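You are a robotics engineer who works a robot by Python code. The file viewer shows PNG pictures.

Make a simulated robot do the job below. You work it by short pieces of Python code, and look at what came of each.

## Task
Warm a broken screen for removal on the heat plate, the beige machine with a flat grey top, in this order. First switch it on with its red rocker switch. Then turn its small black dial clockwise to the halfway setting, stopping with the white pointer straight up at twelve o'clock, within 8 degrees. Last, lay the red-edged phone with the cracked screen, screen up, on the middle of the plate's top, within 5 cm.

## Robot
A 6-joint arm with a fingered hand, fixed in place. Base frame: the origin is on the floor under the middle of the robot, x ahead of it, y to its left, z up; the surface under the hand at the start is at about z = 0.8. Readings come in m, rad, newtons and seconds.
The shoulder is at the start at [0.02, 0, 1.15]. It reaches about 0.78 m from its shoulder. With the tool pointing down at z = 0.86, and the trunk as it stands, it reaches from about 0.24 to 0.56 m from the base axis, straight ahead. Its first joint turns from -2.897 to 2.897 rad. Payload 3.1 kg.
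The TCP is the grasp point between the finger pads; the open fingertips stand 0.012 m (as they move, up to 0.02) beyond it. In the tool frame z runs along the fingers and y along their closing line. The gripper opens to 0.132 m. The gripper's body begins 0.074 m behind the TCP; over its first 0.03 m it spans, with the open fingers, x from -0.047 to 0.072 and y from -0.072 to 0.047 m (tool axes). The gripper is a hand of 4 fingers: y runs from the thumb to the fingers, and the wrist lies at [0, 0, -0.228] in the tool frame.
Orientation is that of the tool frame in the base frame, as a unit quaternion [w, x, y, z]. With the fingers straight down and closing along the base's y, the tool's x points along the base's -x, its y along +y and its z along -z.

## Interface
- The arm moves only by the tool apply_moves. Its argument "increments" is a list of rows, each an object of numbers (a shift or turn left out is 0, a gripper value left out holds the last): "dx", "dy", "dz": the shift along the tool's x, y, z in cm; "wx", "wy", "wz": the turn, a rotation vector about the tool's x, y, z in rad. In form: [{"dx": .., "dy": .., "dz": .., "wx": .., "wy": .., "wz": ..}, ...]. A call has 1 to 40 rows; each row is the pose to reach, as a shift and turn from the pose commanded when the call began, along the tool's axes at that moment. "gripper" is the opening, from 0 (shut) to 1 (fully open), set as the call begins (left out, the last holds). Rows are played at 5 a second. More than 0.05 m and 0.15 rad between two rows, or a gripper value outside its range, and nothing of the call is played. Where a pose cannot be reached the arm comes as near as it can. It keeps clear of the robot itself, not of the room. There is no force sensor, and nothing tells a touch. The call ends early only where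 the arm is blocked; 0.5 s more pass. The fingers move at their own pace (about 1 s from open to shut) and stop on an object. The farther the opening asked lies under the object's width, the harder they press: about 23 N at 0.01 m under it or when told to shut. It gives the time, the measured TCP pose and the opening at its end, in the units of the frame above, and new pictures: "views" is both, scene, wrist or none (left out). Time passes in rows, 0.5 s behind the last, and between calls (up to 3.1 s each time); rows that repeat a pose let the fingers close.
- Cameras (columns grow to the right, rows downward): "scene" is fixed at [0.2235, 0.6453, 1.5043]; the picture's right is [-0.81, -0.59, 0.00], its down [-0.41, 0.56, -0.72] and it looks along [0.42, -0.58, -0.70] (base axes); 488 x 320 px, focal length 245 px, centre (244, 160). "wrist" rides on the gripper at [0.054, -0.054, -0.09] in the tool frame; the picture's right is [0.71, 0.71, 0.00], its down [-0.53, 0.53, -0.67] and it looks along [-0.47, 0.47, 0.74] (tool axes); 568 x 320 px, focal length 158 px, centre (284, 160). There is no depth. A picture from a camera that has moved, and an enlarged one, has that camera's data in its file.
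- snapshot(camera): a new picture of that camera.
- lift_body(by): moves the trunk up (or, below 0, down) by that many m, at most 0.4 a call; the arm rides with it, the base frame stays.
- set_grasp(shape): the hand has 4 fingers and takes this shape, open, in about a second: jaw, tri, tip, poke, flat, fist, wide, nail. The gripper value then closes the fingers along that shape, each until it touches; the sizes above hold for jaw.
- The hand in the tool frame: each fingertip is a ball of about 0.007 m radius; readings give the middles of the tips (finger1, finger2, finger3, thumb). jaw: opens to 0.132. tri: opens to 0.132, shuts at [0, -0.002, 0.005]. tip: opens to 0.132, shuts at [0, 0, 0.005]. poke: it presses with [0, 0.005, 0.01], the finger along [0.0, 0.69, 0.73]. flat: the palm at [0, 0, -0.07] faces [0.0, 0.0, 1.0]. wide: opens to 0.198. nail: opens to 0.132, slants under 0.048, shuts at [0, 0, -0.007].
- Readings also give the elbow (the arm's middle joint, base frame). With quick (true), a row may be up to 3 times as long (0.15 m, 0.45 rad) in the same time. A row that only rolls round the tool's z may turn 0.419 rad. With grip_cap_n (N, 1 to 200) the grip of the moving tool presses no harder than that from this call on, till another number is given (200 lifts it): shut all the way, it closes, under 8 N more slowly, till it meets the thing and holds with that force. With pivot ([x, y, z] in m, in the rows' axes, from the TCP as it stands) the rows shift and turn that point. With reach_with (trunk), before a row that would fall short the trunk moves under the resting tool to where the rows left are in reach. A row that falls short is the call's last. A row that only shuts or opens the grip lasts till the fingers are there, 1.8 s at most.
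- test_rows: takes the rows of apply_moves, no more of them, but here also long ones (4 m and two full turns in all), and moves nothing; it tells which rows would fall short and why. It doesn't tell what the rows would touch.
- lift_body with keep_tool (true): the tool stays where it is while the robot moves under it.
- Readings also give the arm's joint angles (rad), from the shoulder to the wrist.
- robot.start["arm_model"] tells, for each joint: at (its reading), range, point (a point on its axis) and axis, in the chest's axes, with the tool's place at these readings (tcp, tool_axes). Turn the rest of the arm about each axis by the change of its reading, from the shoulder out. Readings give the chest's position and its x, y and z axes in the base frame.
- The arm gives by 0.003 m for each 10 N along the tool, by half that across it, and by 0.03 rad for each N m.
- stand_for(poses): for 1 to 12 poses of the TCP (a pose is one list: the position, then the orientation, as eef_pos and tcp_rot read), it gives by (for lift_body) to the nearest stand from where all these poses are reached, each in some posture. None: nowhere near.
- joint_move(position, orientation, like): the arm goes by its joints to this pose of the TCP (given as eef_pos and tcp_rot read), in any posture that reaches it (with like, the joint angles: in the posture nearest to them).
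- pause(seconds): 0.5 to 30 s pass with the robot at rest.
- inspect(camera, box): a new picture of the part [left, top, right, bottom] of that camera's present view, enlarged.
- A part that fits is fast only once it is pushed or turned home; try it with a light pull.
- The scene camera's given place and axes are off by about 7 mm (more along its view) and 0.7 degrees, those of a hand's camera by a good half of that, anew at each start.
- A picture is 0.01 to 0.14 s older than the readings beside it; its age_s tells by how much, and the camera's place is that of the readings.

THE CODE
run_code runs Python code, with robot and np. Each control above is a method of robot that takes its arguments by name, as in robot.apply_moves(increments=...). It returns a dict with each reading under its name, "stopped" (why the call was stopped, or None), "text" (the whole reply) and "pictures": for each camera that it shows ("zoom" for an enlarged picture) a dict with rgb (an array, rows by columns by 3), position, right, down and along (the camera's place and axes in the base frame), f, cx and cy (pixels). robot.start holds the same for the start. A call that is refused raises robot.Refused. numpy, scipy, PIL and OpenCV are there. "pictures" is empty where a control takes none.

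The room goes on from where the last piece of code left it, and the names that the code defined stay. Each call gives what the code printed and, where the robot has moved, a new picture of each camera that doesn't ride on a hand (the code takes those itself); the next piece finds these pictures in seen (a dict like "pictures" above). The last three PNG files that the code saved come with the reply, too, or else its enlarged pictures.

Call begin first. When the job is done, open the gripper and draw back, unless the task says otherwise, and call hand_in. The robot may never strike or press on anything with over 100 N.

Request:
begin()

```text
The code runs in /workdir/runs/start0.
t: 0.0
eef_pos: [0.3869, -0.1696, 1.1113]
tcp_rot: [-0.001, 0.001, 1.0, 0.001]
grip_width: 0.1317
shape: jaw
fingertips: [[0.0711, 0.0, 0.0048], [0.0002, 0.0716, 0.0051], [-0.0723, 0.0002, 0.0044], [-0.0006, -0.0734, 0.0045]]
joint angles: [0.435, 0.393, 0.0, 1.492, 0.0, 1.255, -2.005]
elbow: [0.1437, -0.0571, 1.3919]
trunk travel left (down, up): [-0.275, 0.111]
chest position: [0.0007, 0.0006, 1.1497]
chest axes: [[1.0, -0.0002, -0.001], [0.0002, 1.0, -0.0003], [0.001, 0.0003, 1.0]]
at 0 s; pictures: scene
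```

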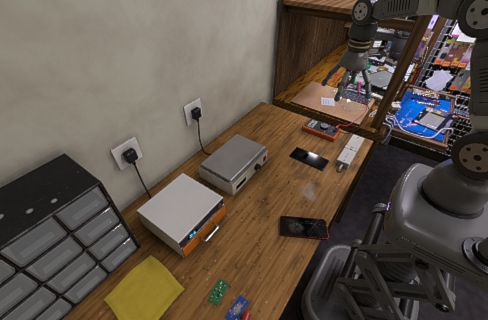

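```python
import pprint
print({k:v for k,v in robot.start.items() if k not in('pictures','text')})
from PIL import Image
def save(p,name,scale=1):
    im=Image.fromarray(np.asarray(p['rgb']).astype('uint8'))
    if scale!=1: im=im.resize((int(im.width*scale),int(im.height*scale)),Image.LANCZOS)
    im.save(name)
w=robot.snapshot(camera='wrist'); print(w['text'])
save(w['pictures']['wrist'],'w.png',2)
z=robot.inspect(camera='scene',box=[190,125,280,205]); print(z['pictures'].keys(), {k:(v if k!='rgb' else v.shape) for k,v in z['pictures']['zoom'].items()})
save(z['pictures']['zoom'],'z1.png')
z=robot.inspect(camera='scene',box=[120,100,380,270])
save(z['pictures']['zoom'],'z2.png')
```

```text
{'stopped': None, 't': 0.0, 'eef_pos': [0.3869, -0.1696, 1.1113], 'tcp_rot': [-0.001, 0.001, 1.0, 0.001], 'grip_width': 0.1317, 'shape': 'jaw', 'fingertips': [[0.0711, 0.0, 0.0048], [0.0002, 0.0716, 0.0051], [-0.0723, 0.0002, 0.0044], [-0.0006, -0.0734, 0.0045]], 'joint angles': [0.435, 0.393, 0.0, 1.492, 0.0, 1.255, -2.005], 'elbow': [0.1437, -0.0571, 1.3919], 'trunk travel left (down, up)': [-0.275, 0.111], 'chest position': [0.0007, 0.0006, 1.1497], 'chest axes': [[1.0, -0.0002, -0.001], [0.0002, 1.0, -0.0003], [0.001, 0.0003, 1.0]], 'arm_model': {'at': [0.43476, 0.3934, 0.0, 1.49278, 0.0, 1.25559, -2.00521], 'range': [[-2.86234, 2.86234], [-1.46608, 2.05949], [0.0, 0.0], [0.03491, 2.56563], [-2.86234, 2.86234], [-2.00713, 2.00713], [-3.00197, 3.00197]], 'point': [[0.019, -0.0003, -0.1504], [0.0188, -0.0004, 0.0007], [0.0474, -0.0137, 0.0769], [0.1422, -0.0578, 0.2417], [0.2263, -0.0969, 0.2469], [0.3848, -0.1704, 0.19], [0.3849, -0.1704, 0.12]], 'axis': [[0.001, 0.0003, -1.0], [0.4211, 0.907, 0.0007], [0.0, 0.0, 0.0], [0.4211, 0.907, 0.0007], [0.8626, -0.4003, -0.3093], [0.4211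, 0.907, 0.0006], [0.001, 0.0002, -1.0]], 'slides': [False, False, False, False, False, False, False], 'tcp': [0.3851, -0.1704, -0.0379], 'tool_axes': [[-1.0, 0.0002, -0.001], [0.0002, 1.0, 0.0002], [0.001, 0.0002, -1.0]]}}
taken
dict_keys(['zoom']) {'position': array([0.2235, 0.6453, 1.5043]), 'right': array([-0.8063, -0.5915,  0.    ]), 'down': array([-0.4125,  0.5623, -0.7167]), 'along': array([ 0.4239, -0.5778, -0.6974]), 'f': 981.6, 'cx': 280.0, 'cy': 140.0, 'age_s': 0.085, 'rgb': (320, 488, 3)}
at 0 s; pictures: w.png, z1.png, z2.png
```

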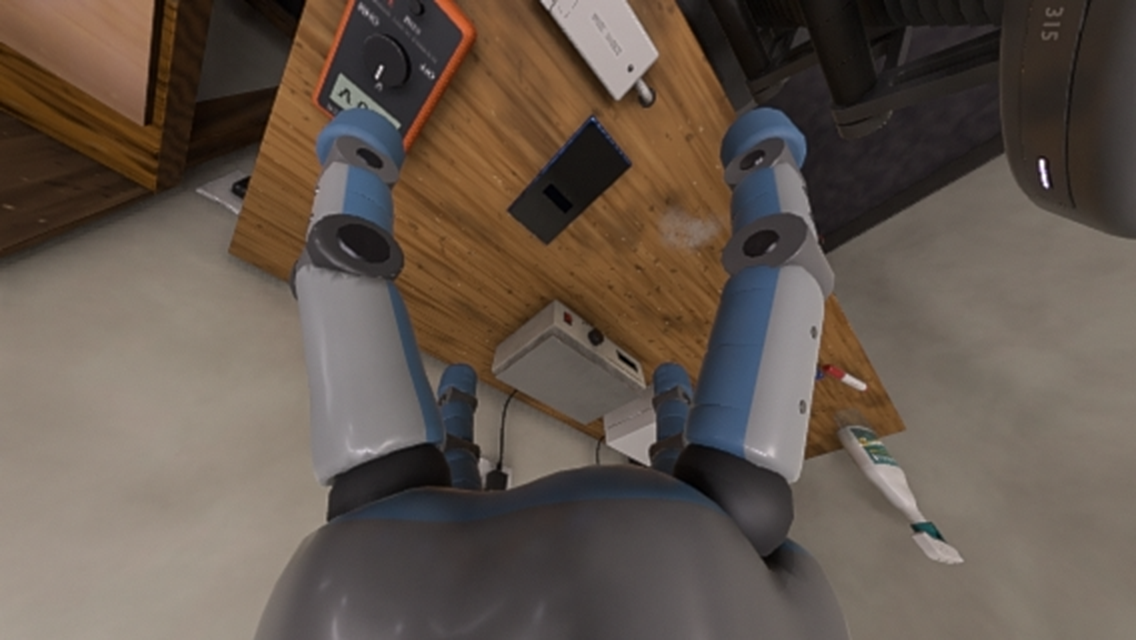

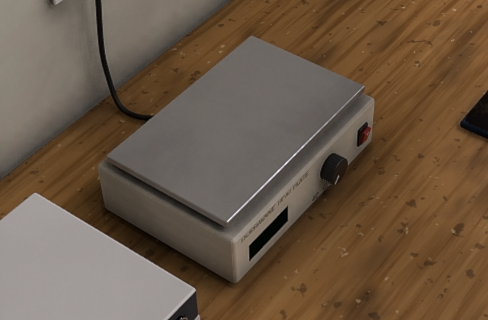

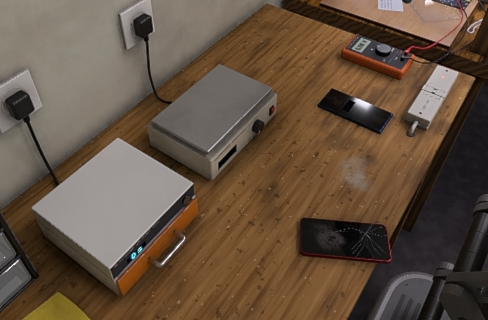

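```python
from scipy.spatial.transform import Rotation as Rot
np.set_printoptions(precision=4,suppress=True)
def ray(p,u,v):
    d=np.array(p['along'])+np.array(p['right'])*(u-p['cx'])/p['f']+np.array(p['down'])*(v-p['cy'])/p['f']
    return np.array(p['position']),d/np.linalg.norm(d)
def hitz(p,u,v,z):
    o,d=ray(p,u,v); return o+d*(z-o[2])/d[2]
def hitplane(p,u,v,p0,n):
    o,d=ray(p,u,v); return o+d*((np.array(p0)-o)@n)/(d@n)
def proj(p,X):
    r=np.array(X)-np.array(p['position']); z=r@np.array(p['along'])
    return np.array([p['cx']+p['f']*(r@np.array(p['right']))/z,p['cy']+p['f']*(r@np.array(p['down']))/z])
def tri(rays):
    A=np.zeros((3,3));b=np.zeros(3)
    for o,d in rays:
        M=np.eye(3)-np.outer(d,d);A+=M;b+=M@o
    X=np.linalg.solve(A,b)
    return X,[float(np.linalg.norm(np.cross(X-o,d))) for o,d in rays]
def zoom(cam,box,name=None,scale=2):
    p=robot.inspect(camera=cam,box=[int(b) for b in box])['pictures']['zoom']
    if name: save(p,name,scale)
    return p
W0=w['pictures']['wrist']
print({k:v for k,v in W0.items() if k!='rgb'})
S0=robot.start['pictures']['scene']
zs1=zoom('scene',[230,140,280,195],'z1.png')
zs2=zoom('scene',[265,200,345,255],'z2.png')
zw1=zoom('wrist',[240,140,335,220],'z3.png')
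for p in (zs1,zs2,zw1): print(p['f'],p['cx'],p['cy'],p['rgb'].shape)
for uv in [(280,216),(279,236),(326,240),(326,220),(234,195),(268,162),(289,156),(320,171)]:
    print(uv,hitz(S0,*uv,0.8))
```

```text
{'position': array([ 0.3336, -0.2228,  1.2004]), 'right': array([-0.7072,  0.707 ,  0.001 ]), 'down': array([0.5268, 0.526 , 0.6676]), 'along': array([ 0.4715,  0.4727, -0.7445]), 'f': 158.4, 'cx': 284.0, 'cy': 160.0, 'age_s': 0.05}
1427.8 180.0 116.4 (320, 488, 3)
1427.8 -110.9 -232.7 (320, 488, 3)
633.5 270.0 80.0 (320, 568, 3)
(280, 216) [0.3965 0.2066 0.8   ]
(279, 236) [0.3623 0.2714 0.8   ]
(326, 240) [0.2386 0.1974 0.8   ]
(326, 220) [0.2668 0.1304 0.8   ]
(234, 195) [0.574  0.2282 0.8   ]
(268, 162) [0.5657 0.0133 0.8   ]
(289, 156) [ 0.5139 -0.069   0.8   ]
(320, 171) [ 0.3738 -0.065   0.8   ]
at 0 s; pictures: z1.png, z2.png, z3.png
```

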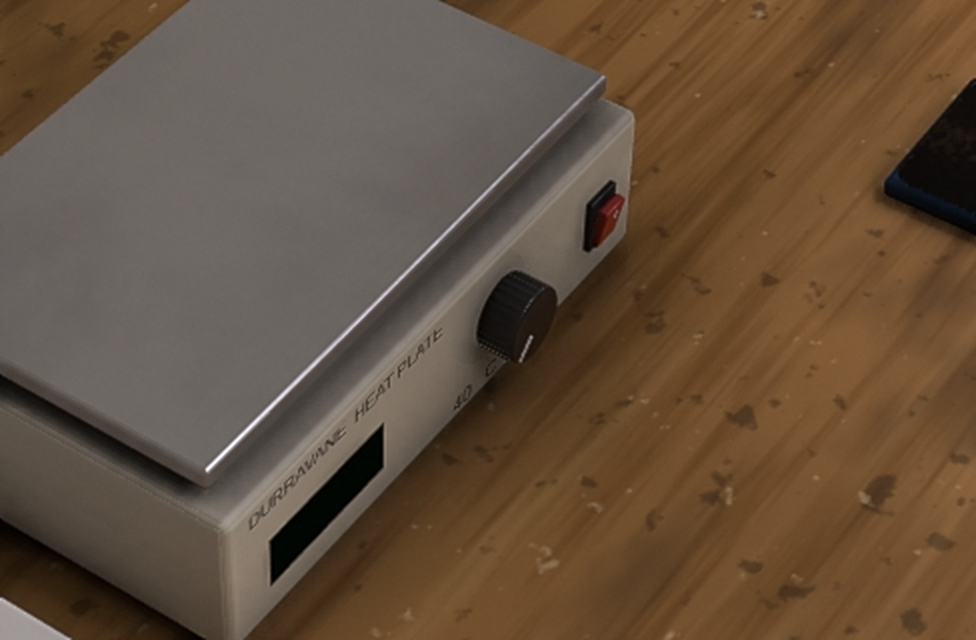

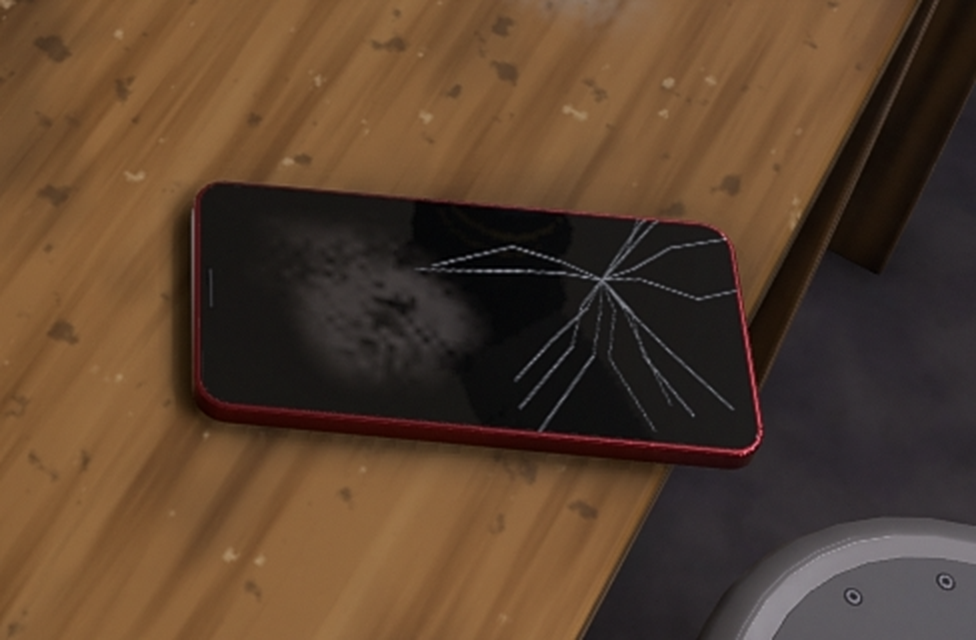

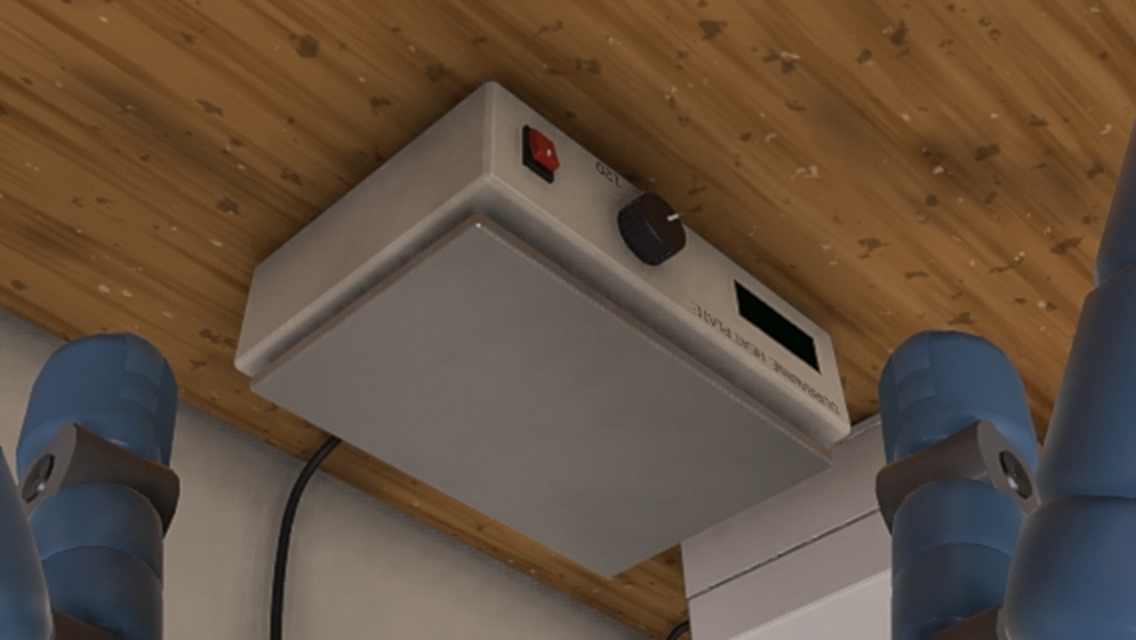

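```python
def T2(pa,a,pb,b,s=2):
    return tri([ray(pa,a[0]/s,a[1]/s),ray(pb,b[0]/s,b[1]/s)])
for n,a,b in [('top FR',(604,77),(479,224)),('top FL',(207,470),(832,461)),('dial',(537,322),(663,218)),('sw',(616,214),(548,152)),('body bot R',(628,232),(492,82)),('body top R',(633,112),(490,178)),('disp TL',(270,541),(819,372)),('disp BR',(384,467),(735,281))]:
    print(n,T2(zs1,a,zw1,b))
for uv in [(200,182),(198,402),(762,452),(730,226)]:
    print(uv,hitz(zs2,uv[0]/2,uv[1]/2,0.809))
for uv in [(920,0),(583,635)]:
    print('edge',hitz(zs2,uv[0]/2,uv[1]/2,0.8))
print(robot.start['text'])
```

```text
top FR (array([0.5912, 0.0009, 0.8594]), [0.00185882148082701, 0.0018588214808269194])
top FL (array([0.5891, 0.2212, 0.8598]), [0.002615574381721241, 0.002615574381721418])
dial (array([0.5639, 0.0791, 0.8202]), [0.0024726730025649356, 0.0024726730025647053])
sw (array([0.5718, 0.0188, 0.8194]), [0.001865158316361869, 0.0018651583163619306])
body bot R (array([ 0.58  , -0.0052,  0.7876]), [0.001408635241362683, 0.001408635241362704])
body top R (array([ 0.5811, -0.0037,  0.8452]), [0.002073987675063509, 0.002073987675063832])
disp TL (array([0.5778, 0.207 , 0.8218]), [0.002056361140839407, 0.0020563611408394517])
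disp BR (array([0.5774, 0.1477, 0.8021]), [0.0018150171615545295, 0.0018150171615546411])
(200, 182) [0.3943 0.2105 0.809 ]
(198, 402) [0.3603 0.27   0.809 ]
(762, 452) [0.2337 0.1949 0.809 ]
(730, 226) [0.2676 0.1353 0.809 ]
edge [0.2531 0.0202 0.8   ]
edge [0.2508 0.2635 0.8   ]
t: 0.0
eef_pos: [0.3869, -0.1696, 1.1113]
tcp_rot: [-0.001, 0.001, 1.0, 0.001]
grip_width: 0.1317
shape: jaw
fingertips: [[0.0711, 0.0, 0.0048], [0.0002, 0.0716, 0.0051], [-0.0723, 0.0002, 0.0044], [-0.0006, -0.0734, 0.0045]]
joint angles: [0.435, 0.393, 0.0, 1.492, 0.0, 1.255, -2.005]
elbow: [0.1437, -0.0571, 1.3919]
trunk travel left (down, up): [-0.275, 0.111]
chest position: [0.0007, 0.0006, 1.1497]
chest axes: [[1.0, -0.0002, -0.001], [0.0002, 1.0, -0.0003], [0.001, 0.0003, 1.0]]
at 0 s; pictures: none, as the robot has not moved
```

```python
last=robot.start
def Rq(q): return Rot.from_quat([q[1],q[2],q[3],q[0]]).as_matrix()
def qR(R):
    q=Rot.from_matrix(R).as_quat(); return [float(q[3]),float(q[0]),float(q[1]),float(q[2])]
ims=[]
for sh,g in [('tip',0.35),('tri',0.35),('nail',0.3),('poke',None),('fist',None),('jaw',0.3)]:
    r=robot.set_grasp(shape=sh)
    print(sh,r['grip_width'],r['fingertips'])
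    if g is not None:
        r=robot.apply_moves(increments=[{}]*3,gripper=g)
        print('   ',r['grip_width'],r['fingertips'])
    p=zoom('scene',[315,35,395,115])
    ims.append(p['rgb'][:,84:404])
last=r
Image.fromarray(np.vstack([np.hstack(ims[:3]),np.hstack(ims[3:])])).resize((1440,960),Image.LANCZOS).save('shapes.png')
print(r['text'])
```

```text
tip 0.1318 [[0.0965, 0.0005, -0.0093], [0.0002, 0.0716, 0.0051], [-0.0962, 0.0002, -0.0087], [-0.0006, -0.0734, 0.0045]]
    0.0462 [[0.0928, 0.0, -0.0063], [-0.0002, 0.0304, 0.0055], [-0.0928, 0.0006, -0.0076], [0.0002, -0.031, 0.0045]]
tri 0.1319 [[0.0704, 0.0004, 0.0079], [-0.0003, 0.0717, 0.0066], [-0.0698, 0.0008, 0.0086], [-0.0007, -0.0724, 0.0062]]
    0.0452 [[0.03, 0.0001, 0.0052], [-0.0002, 0.0296, 0.005], [-0.0294, 0.0001, 0.0041], [-0.0004, -0.0294, 0.0047]]
nail 0.1313 [[0.0941, 0.0, -0.0072], [0.0, 0.0721, 0.0058], [-0.0939, 0.0002, -0.0069], [-0.0004, -0.0716, 0.0063]]
    0.0392 [[0.0951, -0.0002, -0.0089], [0.0007, 0.0262, -0.0064], [-0.0945, 0.0, -0.0085], [0.0007, -0.0269, -0.0065]]
poke 0.0 [[0.0174, -0.0005, -0.0247], [-0.0002, 0.0181, -0.0236], [-0.0174, -0.0005, -0.0252], [0.0004, 0.0006, 0.0057]]
fist 0.0 [[0.0021, -0.0003, -0.0033], [-0.0006, 0.0078, 0.0008], [-0.0022, -0.0001, -0.0049], [0.0001, 0.0063, -0.0141]]
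jaw 0.1301 [[0.061, -0.0003, 0.0081], [0.0003, 0.0629, 0.0088], [-0.0607, 0.0004, 0.0088], [-0.0004, -0.0669, 0.008]]
    0.0389 [[0.0257, 0.0001, 0.0054], [0.0, 0.026, 0.0051], [-0.0263, 0.0001, 0.0053], [0.0002, -0.0261, 0.0049]]
t: 17.2
eef_pos: [0.3861, -0.1696, 1.1112]
tcp_rot: [-0.001, 0.001, 1.0, 0.001]
grip_width: 0.0389
shape: jaw
fingertips: [[0.0257, 0.0001, 0.0054], [0.0, 0.026, 0.0051], [-0.0263, 0.0001, 0.0053], [0.0002, -0.0261, 0.0049]]
joint angles: [0.436, 0.391, 0.0, 1.492, 0.0, 1.258, -2.005]
elbow: [0.1434, -0.0586, 1.3897]
joints allow a turn about the tool's z of: [4.887, -0.873]
trunk travel left (down, up): [-0.275, 0.111]
chest position: [0.0007, 0.0006, 1.1497]
chest axes: [[1.0, 0.0, -0.001], [0.0, 1.0, -0.0003], [0.001, 0.0003, 1.0]]
at 17 s; pictures: scene, shapes.png
```

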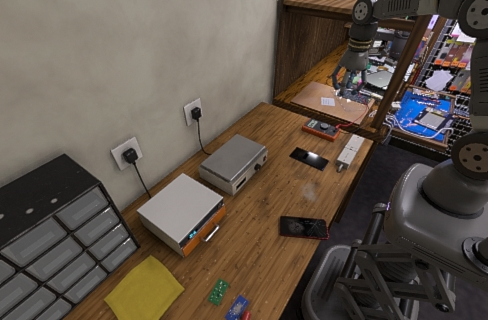

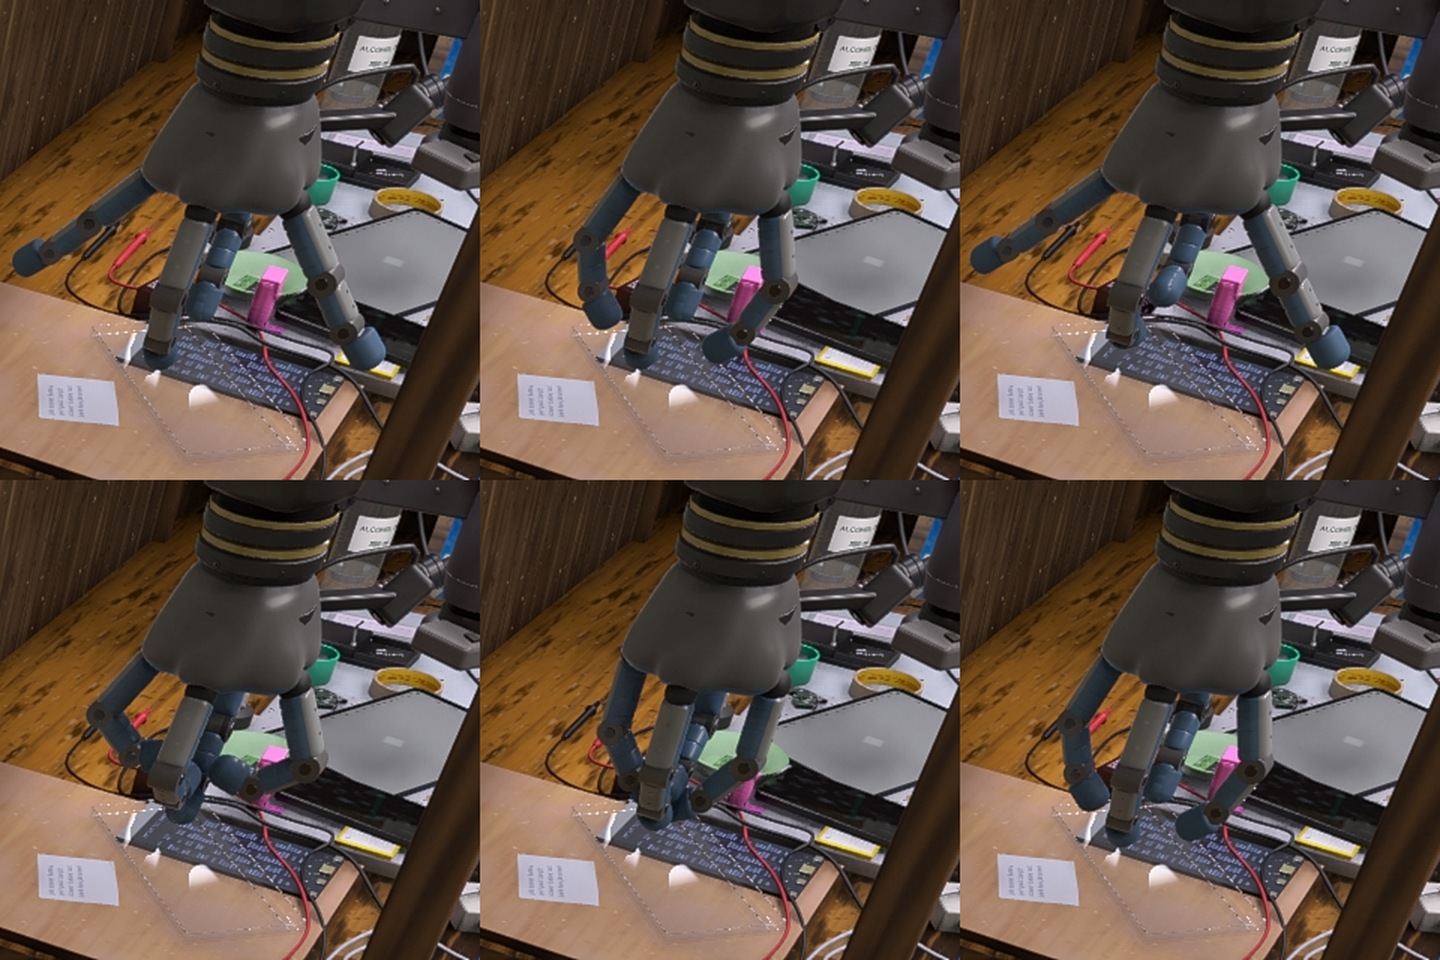

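```python
import time
cmd={'p':np.array(last['eef_pos']),'R':Rq(last['tcp_rot'])}
def sync(r):
    global last
    last=r; cmd['p']=np.array(r['eef_pos']); cmd['R']=Rq(r['tcp_rot'])
def rows_for(poses):
    rows=[]
    for p,R in poses:
        d=cmd['R'].T@(np.array(p)-cmd['p'])*100; wv=Rot.from_matrix(cmd['R'].T@R).as_rotvec()
        rows.append(dict(dx=float(d[0]),dy=float(d[1]),dz=float(d[2]),wx=float(wv[0]),wy=float(wv[1]),wz=float(wv[2])))
    return rows
def interp(p,R,step,rstep,p0=None,R0=None):
    p0=cmd['p'] if p0 is None else p0; R0=cmd['R'] if R0 is None else R0
    p=np.array(p,float); wv=Rot.from_matrix(R0.T@R).as_rotvec()
    n=max(1,int(np.ceil(max(np.linalg.norm(p-p0)/step,np.linalg.norm(wv)/rstep))))
    return [(p0+(p-p0)*k/n,R0@Rot.from_rotvec(wv*k/n).as_matrix()) for k in range(1,n+1)]
def play(poses,verbose=True,**kw):
    global last
    for i in range(0,len(poses),40):
        ch=poses[i:i+40]
        r=robot.apply_moves(increments=rows_for(ch),**kw); last=r
        cmd['p'],cmd['R']=np.array(ch[-1][0],float),ch[-1][1]
        e=np.array(r['eef_pos'])-cmd['p']; er=Rot.from_matrix(Rq(r['tcp_rot'])@cmd['R'].T).as_rotvec()
        if r['stopped'] or np.linalg.norm(e)>0.01:
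            print('STOP/short',r['text']); sync(r); raise RuntimeError('stopped')
    if verbose: print('pos',r['eef_pos'],'err mm',(e*1000).round(1),'rerr',er.round(3),'w',r['grip_width'],'J',r['joint angles'])
    return r
def go(p=None,R=None,step=0.03,rstep=0.12,hold=0,**kw):
    p=cmd['p'] if p is None else p; R=cmd['R'] if R is None else R
    ps=interp(p,R,step,rstep); ps+= [ps[-1]]*hold
    return play(ps,**kw)
def test(poses):
    r=robot.test_rows(increments=rows_for(poses)); print(r['text']); return r
Rdown=np.diag([-1.,1,-1])
def ori(theta=90,roll=0,yaw=0):
    # theta: pitch below horizontal, pointing +x; roll about tool z from Rdown
    return Rot.from_euler('z',yaw,degrees=True).as_matrix()@Rot.from_euler('y',-(90-theta),degrees=True).as_matrix()@Rdown@Rot.from_euler('z',roll,degrees=True).as_matrix()
shots={}
def shot(name,fn=None,scale=2):
    r=robot.snapshot(camera='wrist'); p=r['pictures']['wrist']
    shots[name]=dict(p=p,pos=np.array(last['eef_pos']),R=Rq(last['tcp_rot']),z=[])
    if fn: save(p,fn,scale)
    return p
def zoomat(name,X,half,fn=None,scale=2):
    p=shots[name]['p']; u,v=proj(p,X); hw=half*568/320
    u=np.clip(u,hw,568-hw); v=np.clip(v,half,320-half)
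    z=zoom('wrist',[u-hw,v-half,u+hw,v+half],fn,scale); shots[name]['z'].append(z); return z
go([0.43,0.07,1.05],ori(90,0),gripper=1.0)
go([0.46,0.07,0.93],ori(90,0),hold=2)
shot('a','w.png')
za=zoomat('a',[0.575,0.06,0.825],32,'z1.png')
```

```text
pos [0.43, 0.0682, 1.0498] err mm [ 0.  -1.8 -0.2] rerr [ 0.     0.002 -0.002] w 0.1312 J [-0.164, 0.496, 0.0, 1.566, 0.0, 1.082, -1.407]
pos [0.4603, 0.068, 0.931] err mm [ 0.3 -2.   1. ] rerr [-0.     0.002 -0.002] w 0.1312 J [-0.154, 0.806, 0.0, 1.503, 0.0, 0.833, -1.417]
at 23 s; pictures: scene, w.png, z1.png
```

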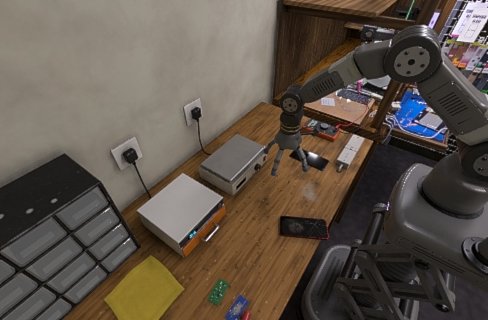

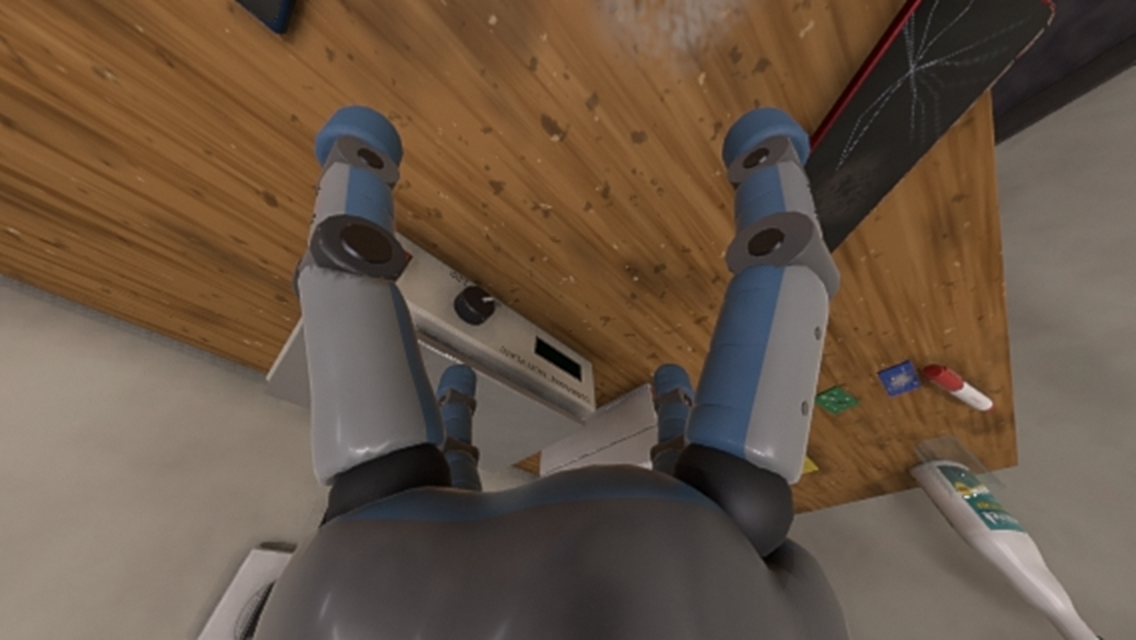

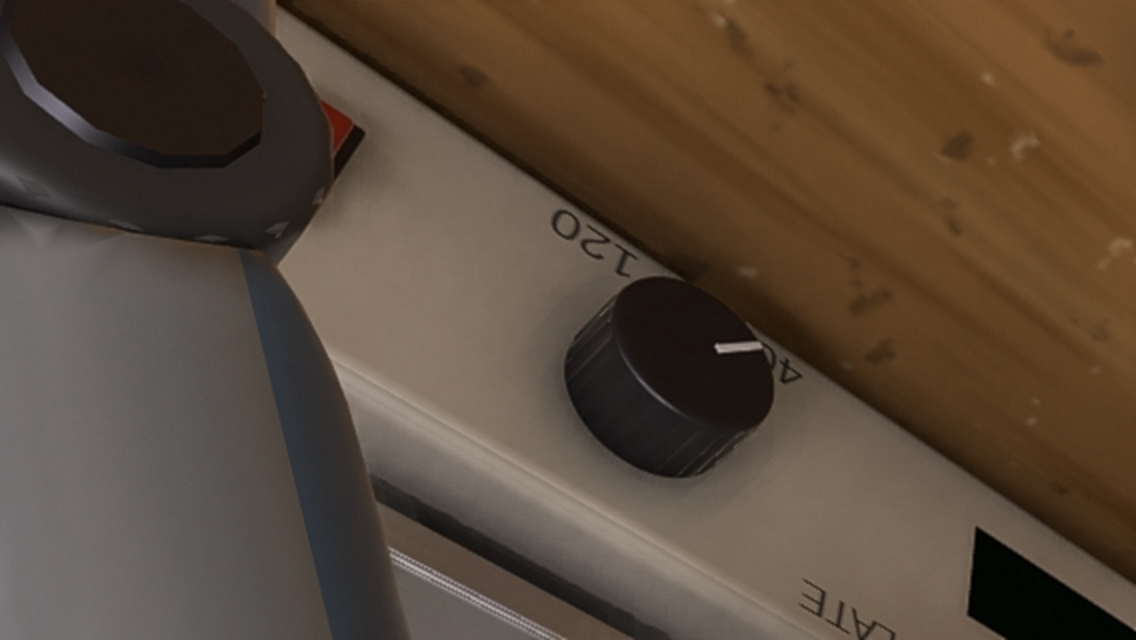

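```python
import cv2
def mosaic(name,k=4):
    p=shot(name); H,Wd=320*k,568*k
    big=np.zeros((H,Wd,3),np.uint8)
    for i in range(k):
        for j in range(k):
            z=zoom('wrist',[j*568//k,i*320//k,(j+1)*568//k,(i+1)*320//k])
            big[i*320:(i+1)*320,j*568:(j+1)*568]=z['rgb']
            if i==0 and j==0: f,cx,cy=z['f'],z['cx'],z['cy']
    m=dict(p); m.update(rgb=big,f=f,cx=cx,cy=cy); shots[name]['m']=m
    return m
t0=time.time()
m=mosaic('a'); print(m['f'],m['cx'],m['cy'],time.time()-t0)
go([0.46,0.06,0.92],ori(90,45),hold=2); mosaic('b')
go([0.48,0.06,0.94],ori(90,135),hold=2); mosaic('c')
go([0.49,0.05,0.90],ori(55,135),hold=2); mosaic('d')
for n in 'bcd': save(shots[n]['m'],n+'.png',0.5)
```

```text
633.5 1136.0 640.0 8.321360349655151
pos [0.4605, 0.0607, 0.9204] err mm [0.5 0.7 0.4] rerr [-0.004  0.002  0.001] w 0.1312 J [-0.134, 0.826, 0.0, 1.508, -0.003, 0.81, -0.649]
pos [0.4801, 0.0593, 0.9398] err mm [ 0.1 -0.7 -0.2] rerr [-0.004  0.005  0.   ] w 0.1312 J [-0.129, 0.846, 0.0, 1.379, -0.003, 0.92, 0.915]
pos [0.4878, 0.0528, 0.9086] err mm [-2.2  2.8  8.6] rerr [-0.003  0.141  0.003] w 0.1312 J [-0.14, 0.723, 0.0, 1.915, -1.045, 0.073, 1.951]
at 30 s; pictures: scene, b.png, c.png, d.png
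```

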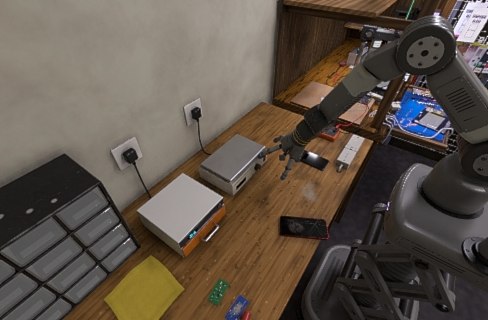

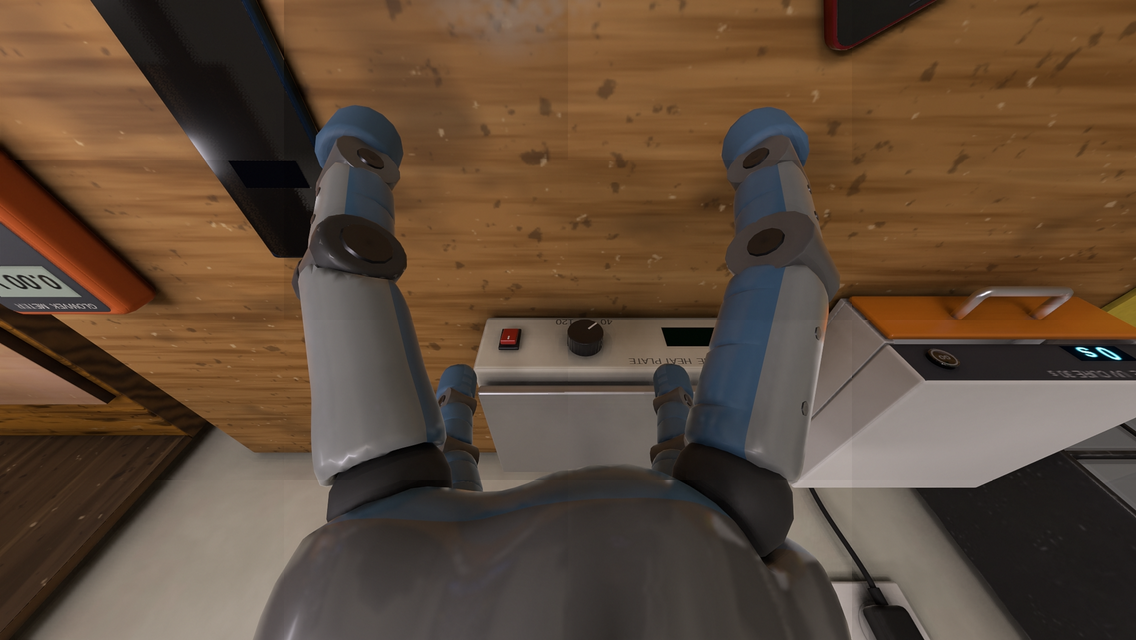

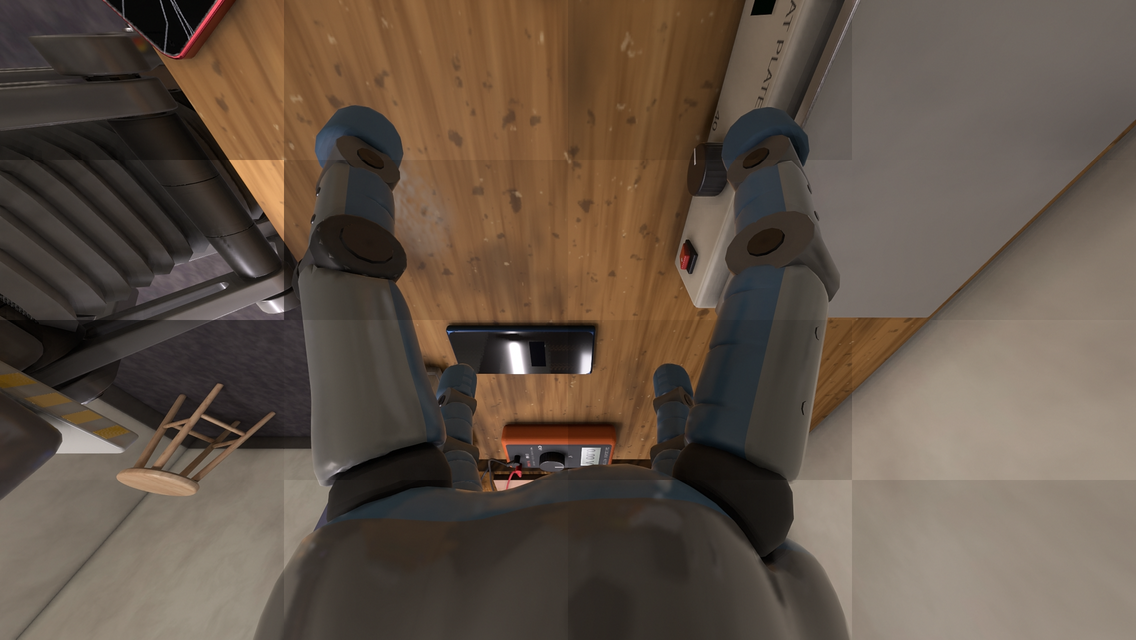

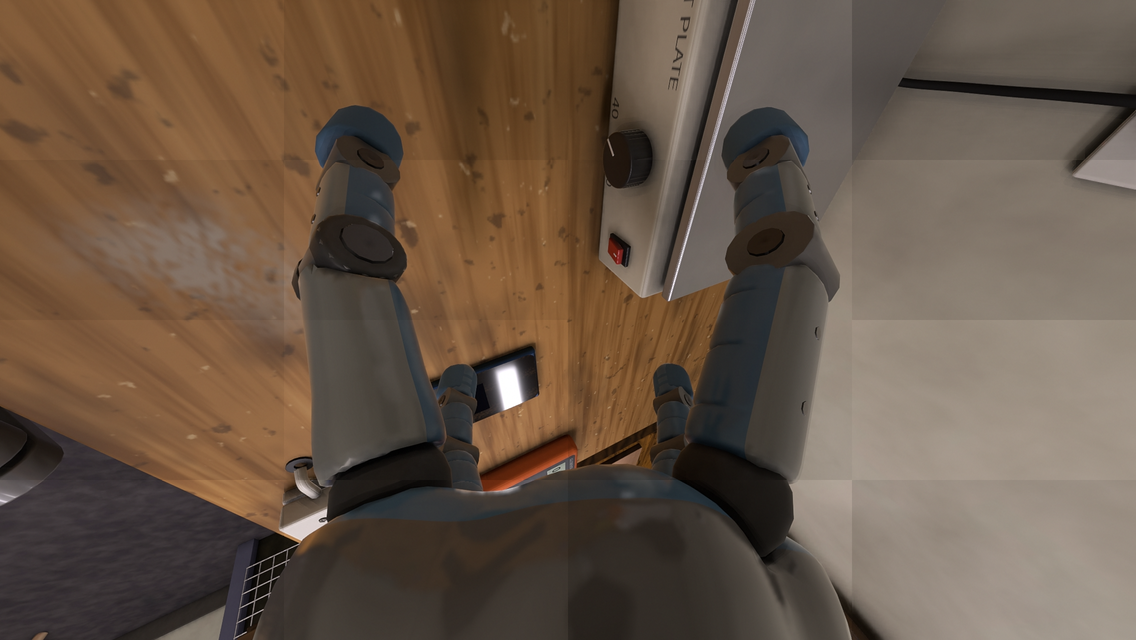

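```python
print(last['text'])
def camR(p): return np.array([p['right'],p['down'],p['along']]).T
for n in 'abcd':
    s=shots[n]; m=s['m']; print(n, s['R'].T@(m['position']-s['pos']), (s['R'].T@camR(m)).round(3).tolist())
# rectify to table plane and match
def rect(m,z,x0=0.25,x1=0.62,y0=-0.15,y1=0.3,res=0.0004):
    xs=np.arange(x0,x1,res); ys=np.arange(y0,y1,res)
    X,Y=np.meshgrid(xs,ys); P=np.stack([X,Y,np.full_like(X,z)],-1)-m['position']
    c=P@camR(m); u=m['cx']+m['f']*c[...,0]/c[...,2]-0.5; v=m['cy']+m['f']*c[...,1]/c[...,2]-0.5
    u[c[...,2]<0.01]=-10
    return cv2.remap(m['rgb'],u.astype('f4'),v.astype('f4'),cv2.INTER_LINEAR),(x0,y0,res,z)
rs={n:rect(shots[n]['m'],0.795) for n in 'abcd'}
Image.fromarray(np.hstack([rs[n][0] for n in 'abcd'])).resize((1850,562)).save('rect.png')
```

```text
t: 29.5
eef_pos: [0.4878, 0.0528, 0.9086]
tcp_rot: [0.09, 0.898, 0.374, 0.215]
grip_width: 0.1312
shape: jaw
fingertips: [[0.0731, 0.0001, 0.0053], [0.0003, 0.073, 0.005], [-0.0731, 0.0001, 0.0048], [0.0001, -0.0733, 0.0054]]
joint angles: [-0.14, 0.723, 0.0, 1.915, -1.045, 0.073, 1.951]
elbow: [0.2238, 0.0286, 1.3357]
out of reach, approached as far as the arm can: row 6 (row 6: the arm can't take that pose from this posture; short by 0.01 m and 0.14 rad)
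joints allow a turn about the tool's z of: [1.047, -5.236]
trunk travel left (down, up): [-0.275, 0.111]
chest position: [0.0013, 0.0014, 1.1499]
chest axes: [[1.0, 0.0, -0.0012], [0.0, 1.0, -0.0009], [0.0012, 0.0009, 1.0]]
a [ 0.053  -0.0518 -0.0893] [[0.708, -0.525, -0.473], [0.706, 0.528, 0.472], [0.002, -0.668, 0.744]]
b [ 0.0526 -0.0539 -0.0903] [[0.707, -0.527, -0.472], [0.708, 0.527, 0.471], [0.0, -0.667, 0.745]]
c [ 0.0545 -0.0537 -0.0912] [[0.708, -0.527, -0.47], [0.706, 0.525, 0.475], [-0.003, -0.668, 0.744]]
d [ 0.0545 -0.0537 -0.0918] [[0.707, -0.526, -0.472], [0.707, 0.526, 0.473], [-0.001, -0.669, 0.744]]
at 30 s; pictures: rect.png
```

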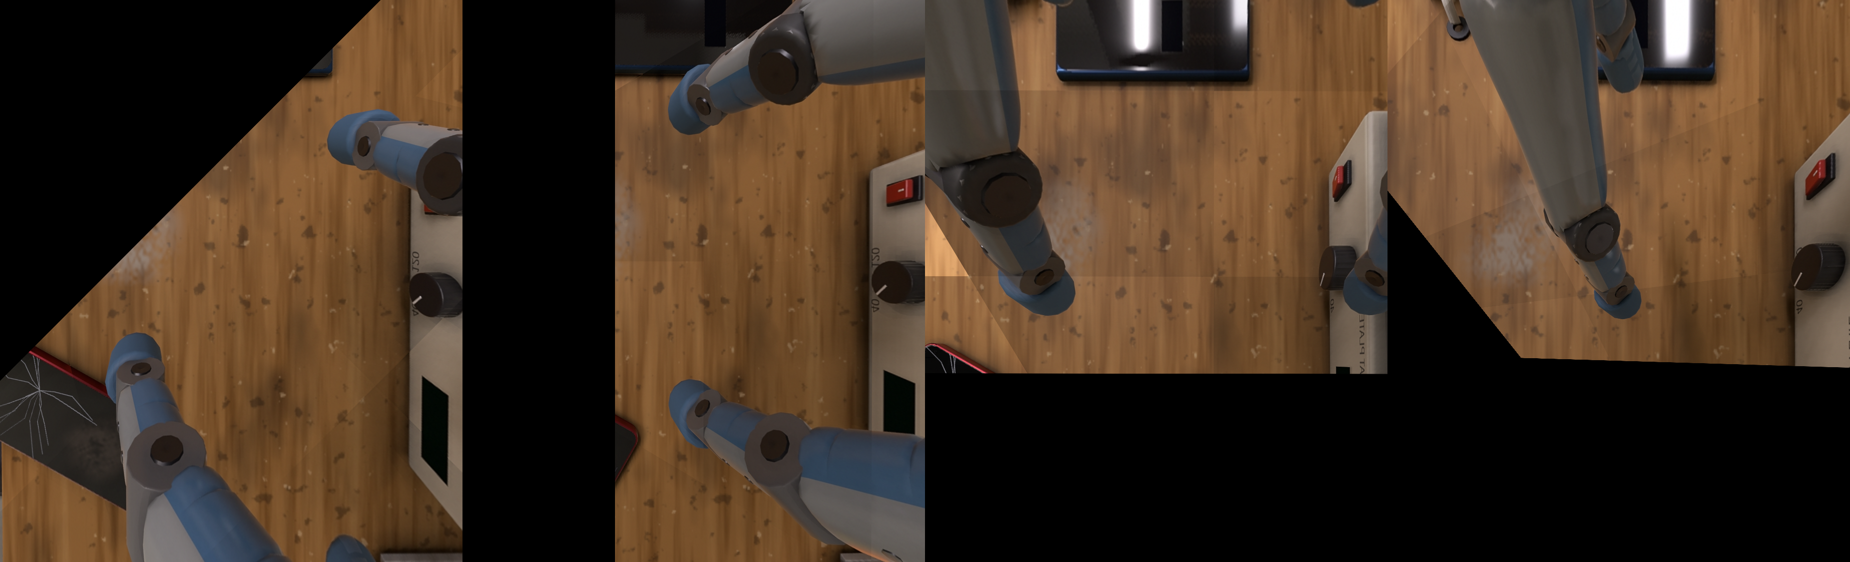

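```python
def jm(p,R,like=None):
    global last
    kw={} if like is None else dict(like=[float(x) for x in like])
    r=robot.joint_move(position=[float(x) for x in p],orientation=qR(R),**kw); last=r
    cmd['p']=np.array(p,float); cmd['R']=R
    e=np.array(r['eef_pos'])-cmd['p']; er=Rot.from_matrix(Rq(r['tcp_rot'])@R.T).as_rotvec()
    print('jm pos',r['eef_pos'],'err',(e*1000).round(1),er.round(3),'J',r['joint angles'],r['stopped'])
    return r
jm([0.47,0.08,0.96],ori(90,135),like=[-0.129, 0.846, 0.0, 1.379, -0.003, 0.92, 0.915])
go([0.42,0.10,0.95],ori(90,215),hold=2); mosaic('e')
go([0.40,0.06,0.90],ori(90,45),hold=2); mosaic('f')
go([0.49,0.05,0.87],ori(75,45),hold=2); mosaic('g')
for n in 'efg': save(shots[n]['m'],n+'.png',0.5)
```

```text
jm pos [0.4709, 0.0794, 0.9603] err [ 0.9 -0.6  0.3] [-0.002  0.004  0.003] J [-0.175, 0.785, 0.0, 1.412, -0.002, 0.948, 0.96] None
pos [0.4206, 0.0992, 0.9506] err mm [ 0.6 -0.8  0.6] rerr [-0.004  0.001  0.003] w 0.1312 J [-0.246, 0.663, 0.0, 1.688, -0.003, 0.791, 2.426]
pos [0.4003, 0.06, 0.8994] err mm [ 0.3  0.  -0.6] rerr [-0.006  0.002 -0.   ] w 0.1312 J [-0.155, 0.716, 0.0, 1.836, -0.007, 0.592, -0.621]
pos [0.4905, 0.0504, 0.8695] err mm [ 0.5  0.4 -0.5] rerr [ 0.003  0.002 -0.001] w 0.1312 J [-0.12, 0.888, 0.0, 1.662, -0.091, 0.333, -0.583]
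at 41 s; pictures: scene, e.png, f.png, g.png
```

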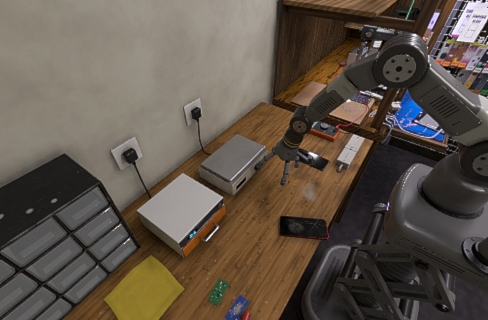

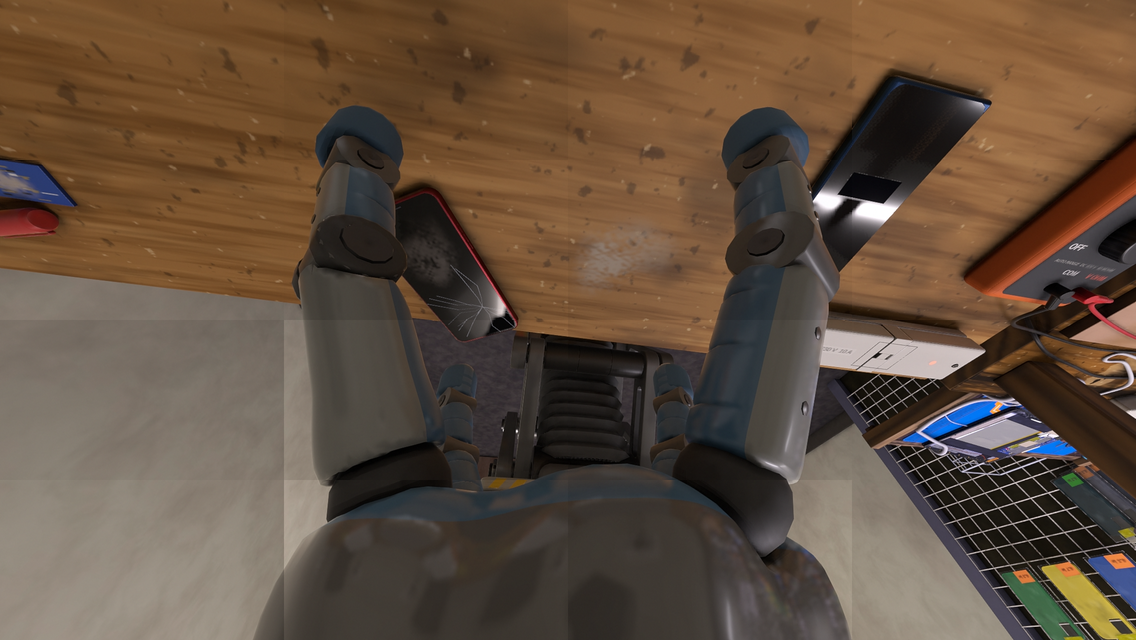

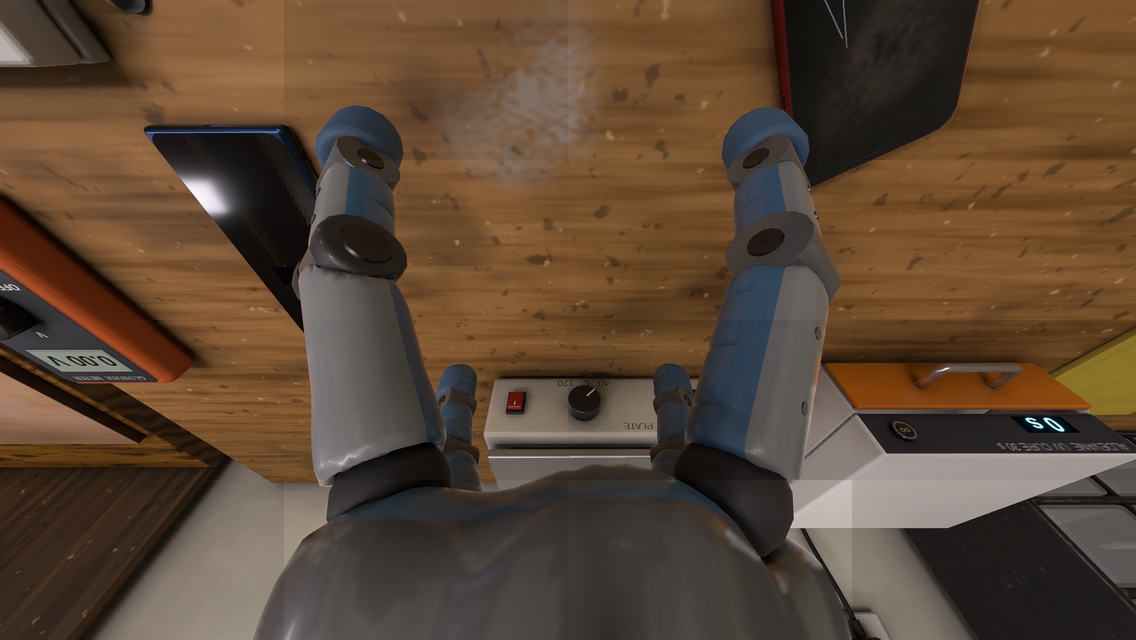

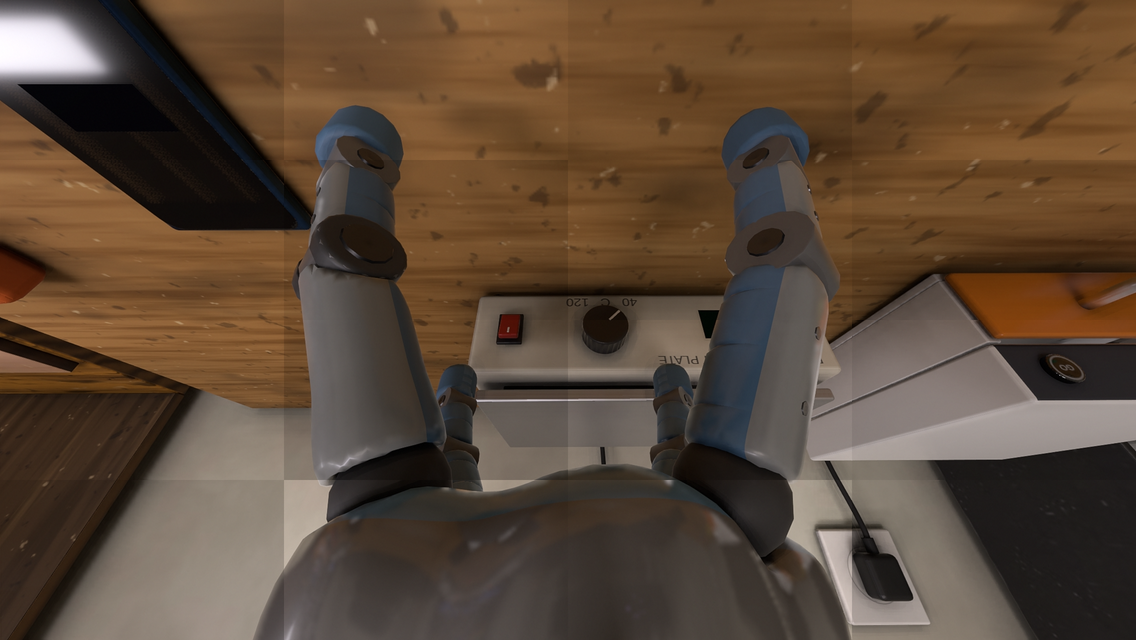

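```python
from scipy.optimize import least_squares
names='abcdefg'
# finger mask in the wrist image (x2 coords)
fm=np.ones((1280,2272),np.uint8)*255
for poly in ([(310,95),(410,95),(420,330),(485,360),(490,480),(640,455),(650,360),(700,340),(715,100),(820,95),(845,290),(815,500),(890,640),(250,640),(305,500),(285,280)],):
    pass
cv2.fillPoly(fm,[np.array([(305,95),(412,95),(418,300),(445,355),(485,355),(492,640),(245,640),(300,500),(283,280)])*2,np.array([(715,95),(820,95),(848,290),(815,500),(895,640),(640,640),(645,355),(690,355),(715,270)])*2,],0)
cv2.fillPoly(fm,[np.array([(480,455),(660,455),(660,640),(480,640)])*2],0)
sift=cv2.SIFT_create(contrastThreshold=0.012)
F={}
for n in names:
    m=shots[n]['m']; im,(x0,y0,res,z)=rect(m,0.795,0.26,0.57,-0.1,0.28,0.0004)
    mm=dict(m); mm['rgb']=fm; mk,_=rect(mm,0.795,0.26,0.57,-0.1,0.28,0.0004)
    mk=cv2.erode((mk>250).astype('u1')*255,np.ones((15,15),'u1'))
    g=cv2.cvtColor(im,cv2.COLOR_RGB2GRAY).astype('f4'); g=np.clip(128*g/(cv2.GaussianBlur(g,(0,0),15)+1),0,255).astype('u1')
    kp,de=sift.detectAndCompute(g,mk)
    P=np.array([[x0+k.pt[0]*res,y0+k.pt[1]*res,z] for k in kp]); F[n]=(P,de,np.array([proj(m,q) for q in P]))
M=[]
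bf=cv2.BFMatcher()
for i,a in enumerate(names):
    for b in names[i+1:]:
        ms=[x for x,y in bf.knnMatch(F[a][1],F[b][1],k=2) if x.distance<0.75*y.distance and np.linalg.norm(F[a][0][x.queryIdx]-F[b][0][x.trainIdx])<0.02]
        if len(ms)<8: continue
        A=np.array([F[a][0][x.queryIdx][:2] for x in ms])*1000;B=np.array([F[b][0][x.trainIdx][:2] for x in ms])*1000
        H,inl=cv2.findHomography(A,B,cv2.RANSAC,0.6); inl=inl.ravel()>0
        ua=np.array([F[a][2][x.queryIdx] for x in ms])[inl];ub=np.array([F[b][2][x.trainIdx] for x in ms])[inl]
        M.append((a,b,ua,ub)); print(a,b,inl.sum(),(B-A)[inl].mean(0).round(1),end=' | ')
camT=np.array([0.054,-0.054,-0.09])
def adj(p,x,dv=None):
    Rc=camR(p); pos=p['position']+Rc@x[:3]; R2=Rc@Rot.from_rotvec(x[3:6]).as_matrix()
    if dv is not None: pos=pos+dv[:3]; R2=Rot.from_rotvec(dv[3:]).as_matrix()@R2
    q=dict(p); q.update(position=pos,right=R2[:,0],down=R2[:,1],along=R2[:,2]); return q
def hits(m,uv,z):
    d=np.c_[(uv[:,0]-m['cx'])/m['f'],(uv[:,1]-m['cy'])/m['f'],np.ones(len(uv))]@camR(m).T
    return m['position']+d*((z-m['position'][2])/d[:,2])[:,None]
def res_(x):
    C={n:adj(shots[n]['m'],x[:6],x[7+6*i:13+6*i]) for i,n in enumerate(names)}
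    out=[((hits(C[a],ua,x[6])-hits(C[b],ub,x[6]))[:,:2]/0.0004).ravel() for a,b,ua,ub in M]
    out.append(x[:3]/0.004);out.append(x[3:6]/0.007)
    out.append((x[7:].reshape(-1,6)/np.array([.0006]*3+[.0015]*3)).ravel())
    return np.concatenate(out)
x0=np.zeros(7+6*len(names));x0[6]=0.795
sol=least_squares(res_,x0,x_scale=0.001); X=sol.x
cov=np.linalg.inv(sol.jac.T@sol.jac)
print('\n',X[:7],np.sqrt(np.diag(cov))[:7],np.sqrt(np.mean(sol.fun**2)));print(X[7:].reshape(-1,6))
HE=X[:6].copy(); ZT=X[6]
C={n:adj(shots[n]['m'],X[:6],X[7+6*i:13+6*i]) for i,n in enumerate(names)}
```

```text
a b 256 [-2.9 -0.6] | a c 213 [-2.7  3.6] | a d 145 [-2.5  3.8] | a e 220 [1.7 4.7] | a f 269 [-3.9  0.9] | a g 225 [-2.2  0.6] | b c 273 [0.2 4.3] | b d 164 [0.8 4.5] | b e 153 [4.4 5.2] | b f 317 [-1.2  1.5] | b g 202 [0.7 0.8] | c d 181 [0.4 0.1] | c e 175 [4.6 1. ] | c f 270 [-1.3 -2.6] | c g 173 [ 0.3 -3.5] | d e 158 [5.2 1.8] | d f 196 [-1.3 -2.4] | d g 134 [-0.1 -3.7] | e f 249 [-5.2 -3.7] | e g 95 [-3.6 -4.2] | f g 161 [ 2.2 -0.8] | 
 [ 0.0012  0.001   0.0013 -0.0117  0.0022  0.0049  0.8025] [0.0003 0.001  0.001  0.0006 0.0019 0.002  0.0018] 0.31857113993901803
[[-0.0008 -0.0008 -0.0004  0.0005  0.0006  0.0002]
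 [-0.0005  0.0008 -0.0002  0.0007 -0.0014 -0.    ]
 [-0.0011  0.0007 -0.0008  0.0003  0.0014  0.0002]
 [ 0.0001  0.     -0.0009 -0.0004 -0.0001  0.0001]
 [ 0.0001 -0.0007 -0.0003  0.0006 -0.0008 -0.0004]
 [ 0.0021 -0.0005  0.0013  0.0006  0.0001 -0.0003]
 [ 0.      0.0005  0.0012  0.     -0.0003 -0.0001]]
at 41 s; pictures: none, as the robot has not moved
```

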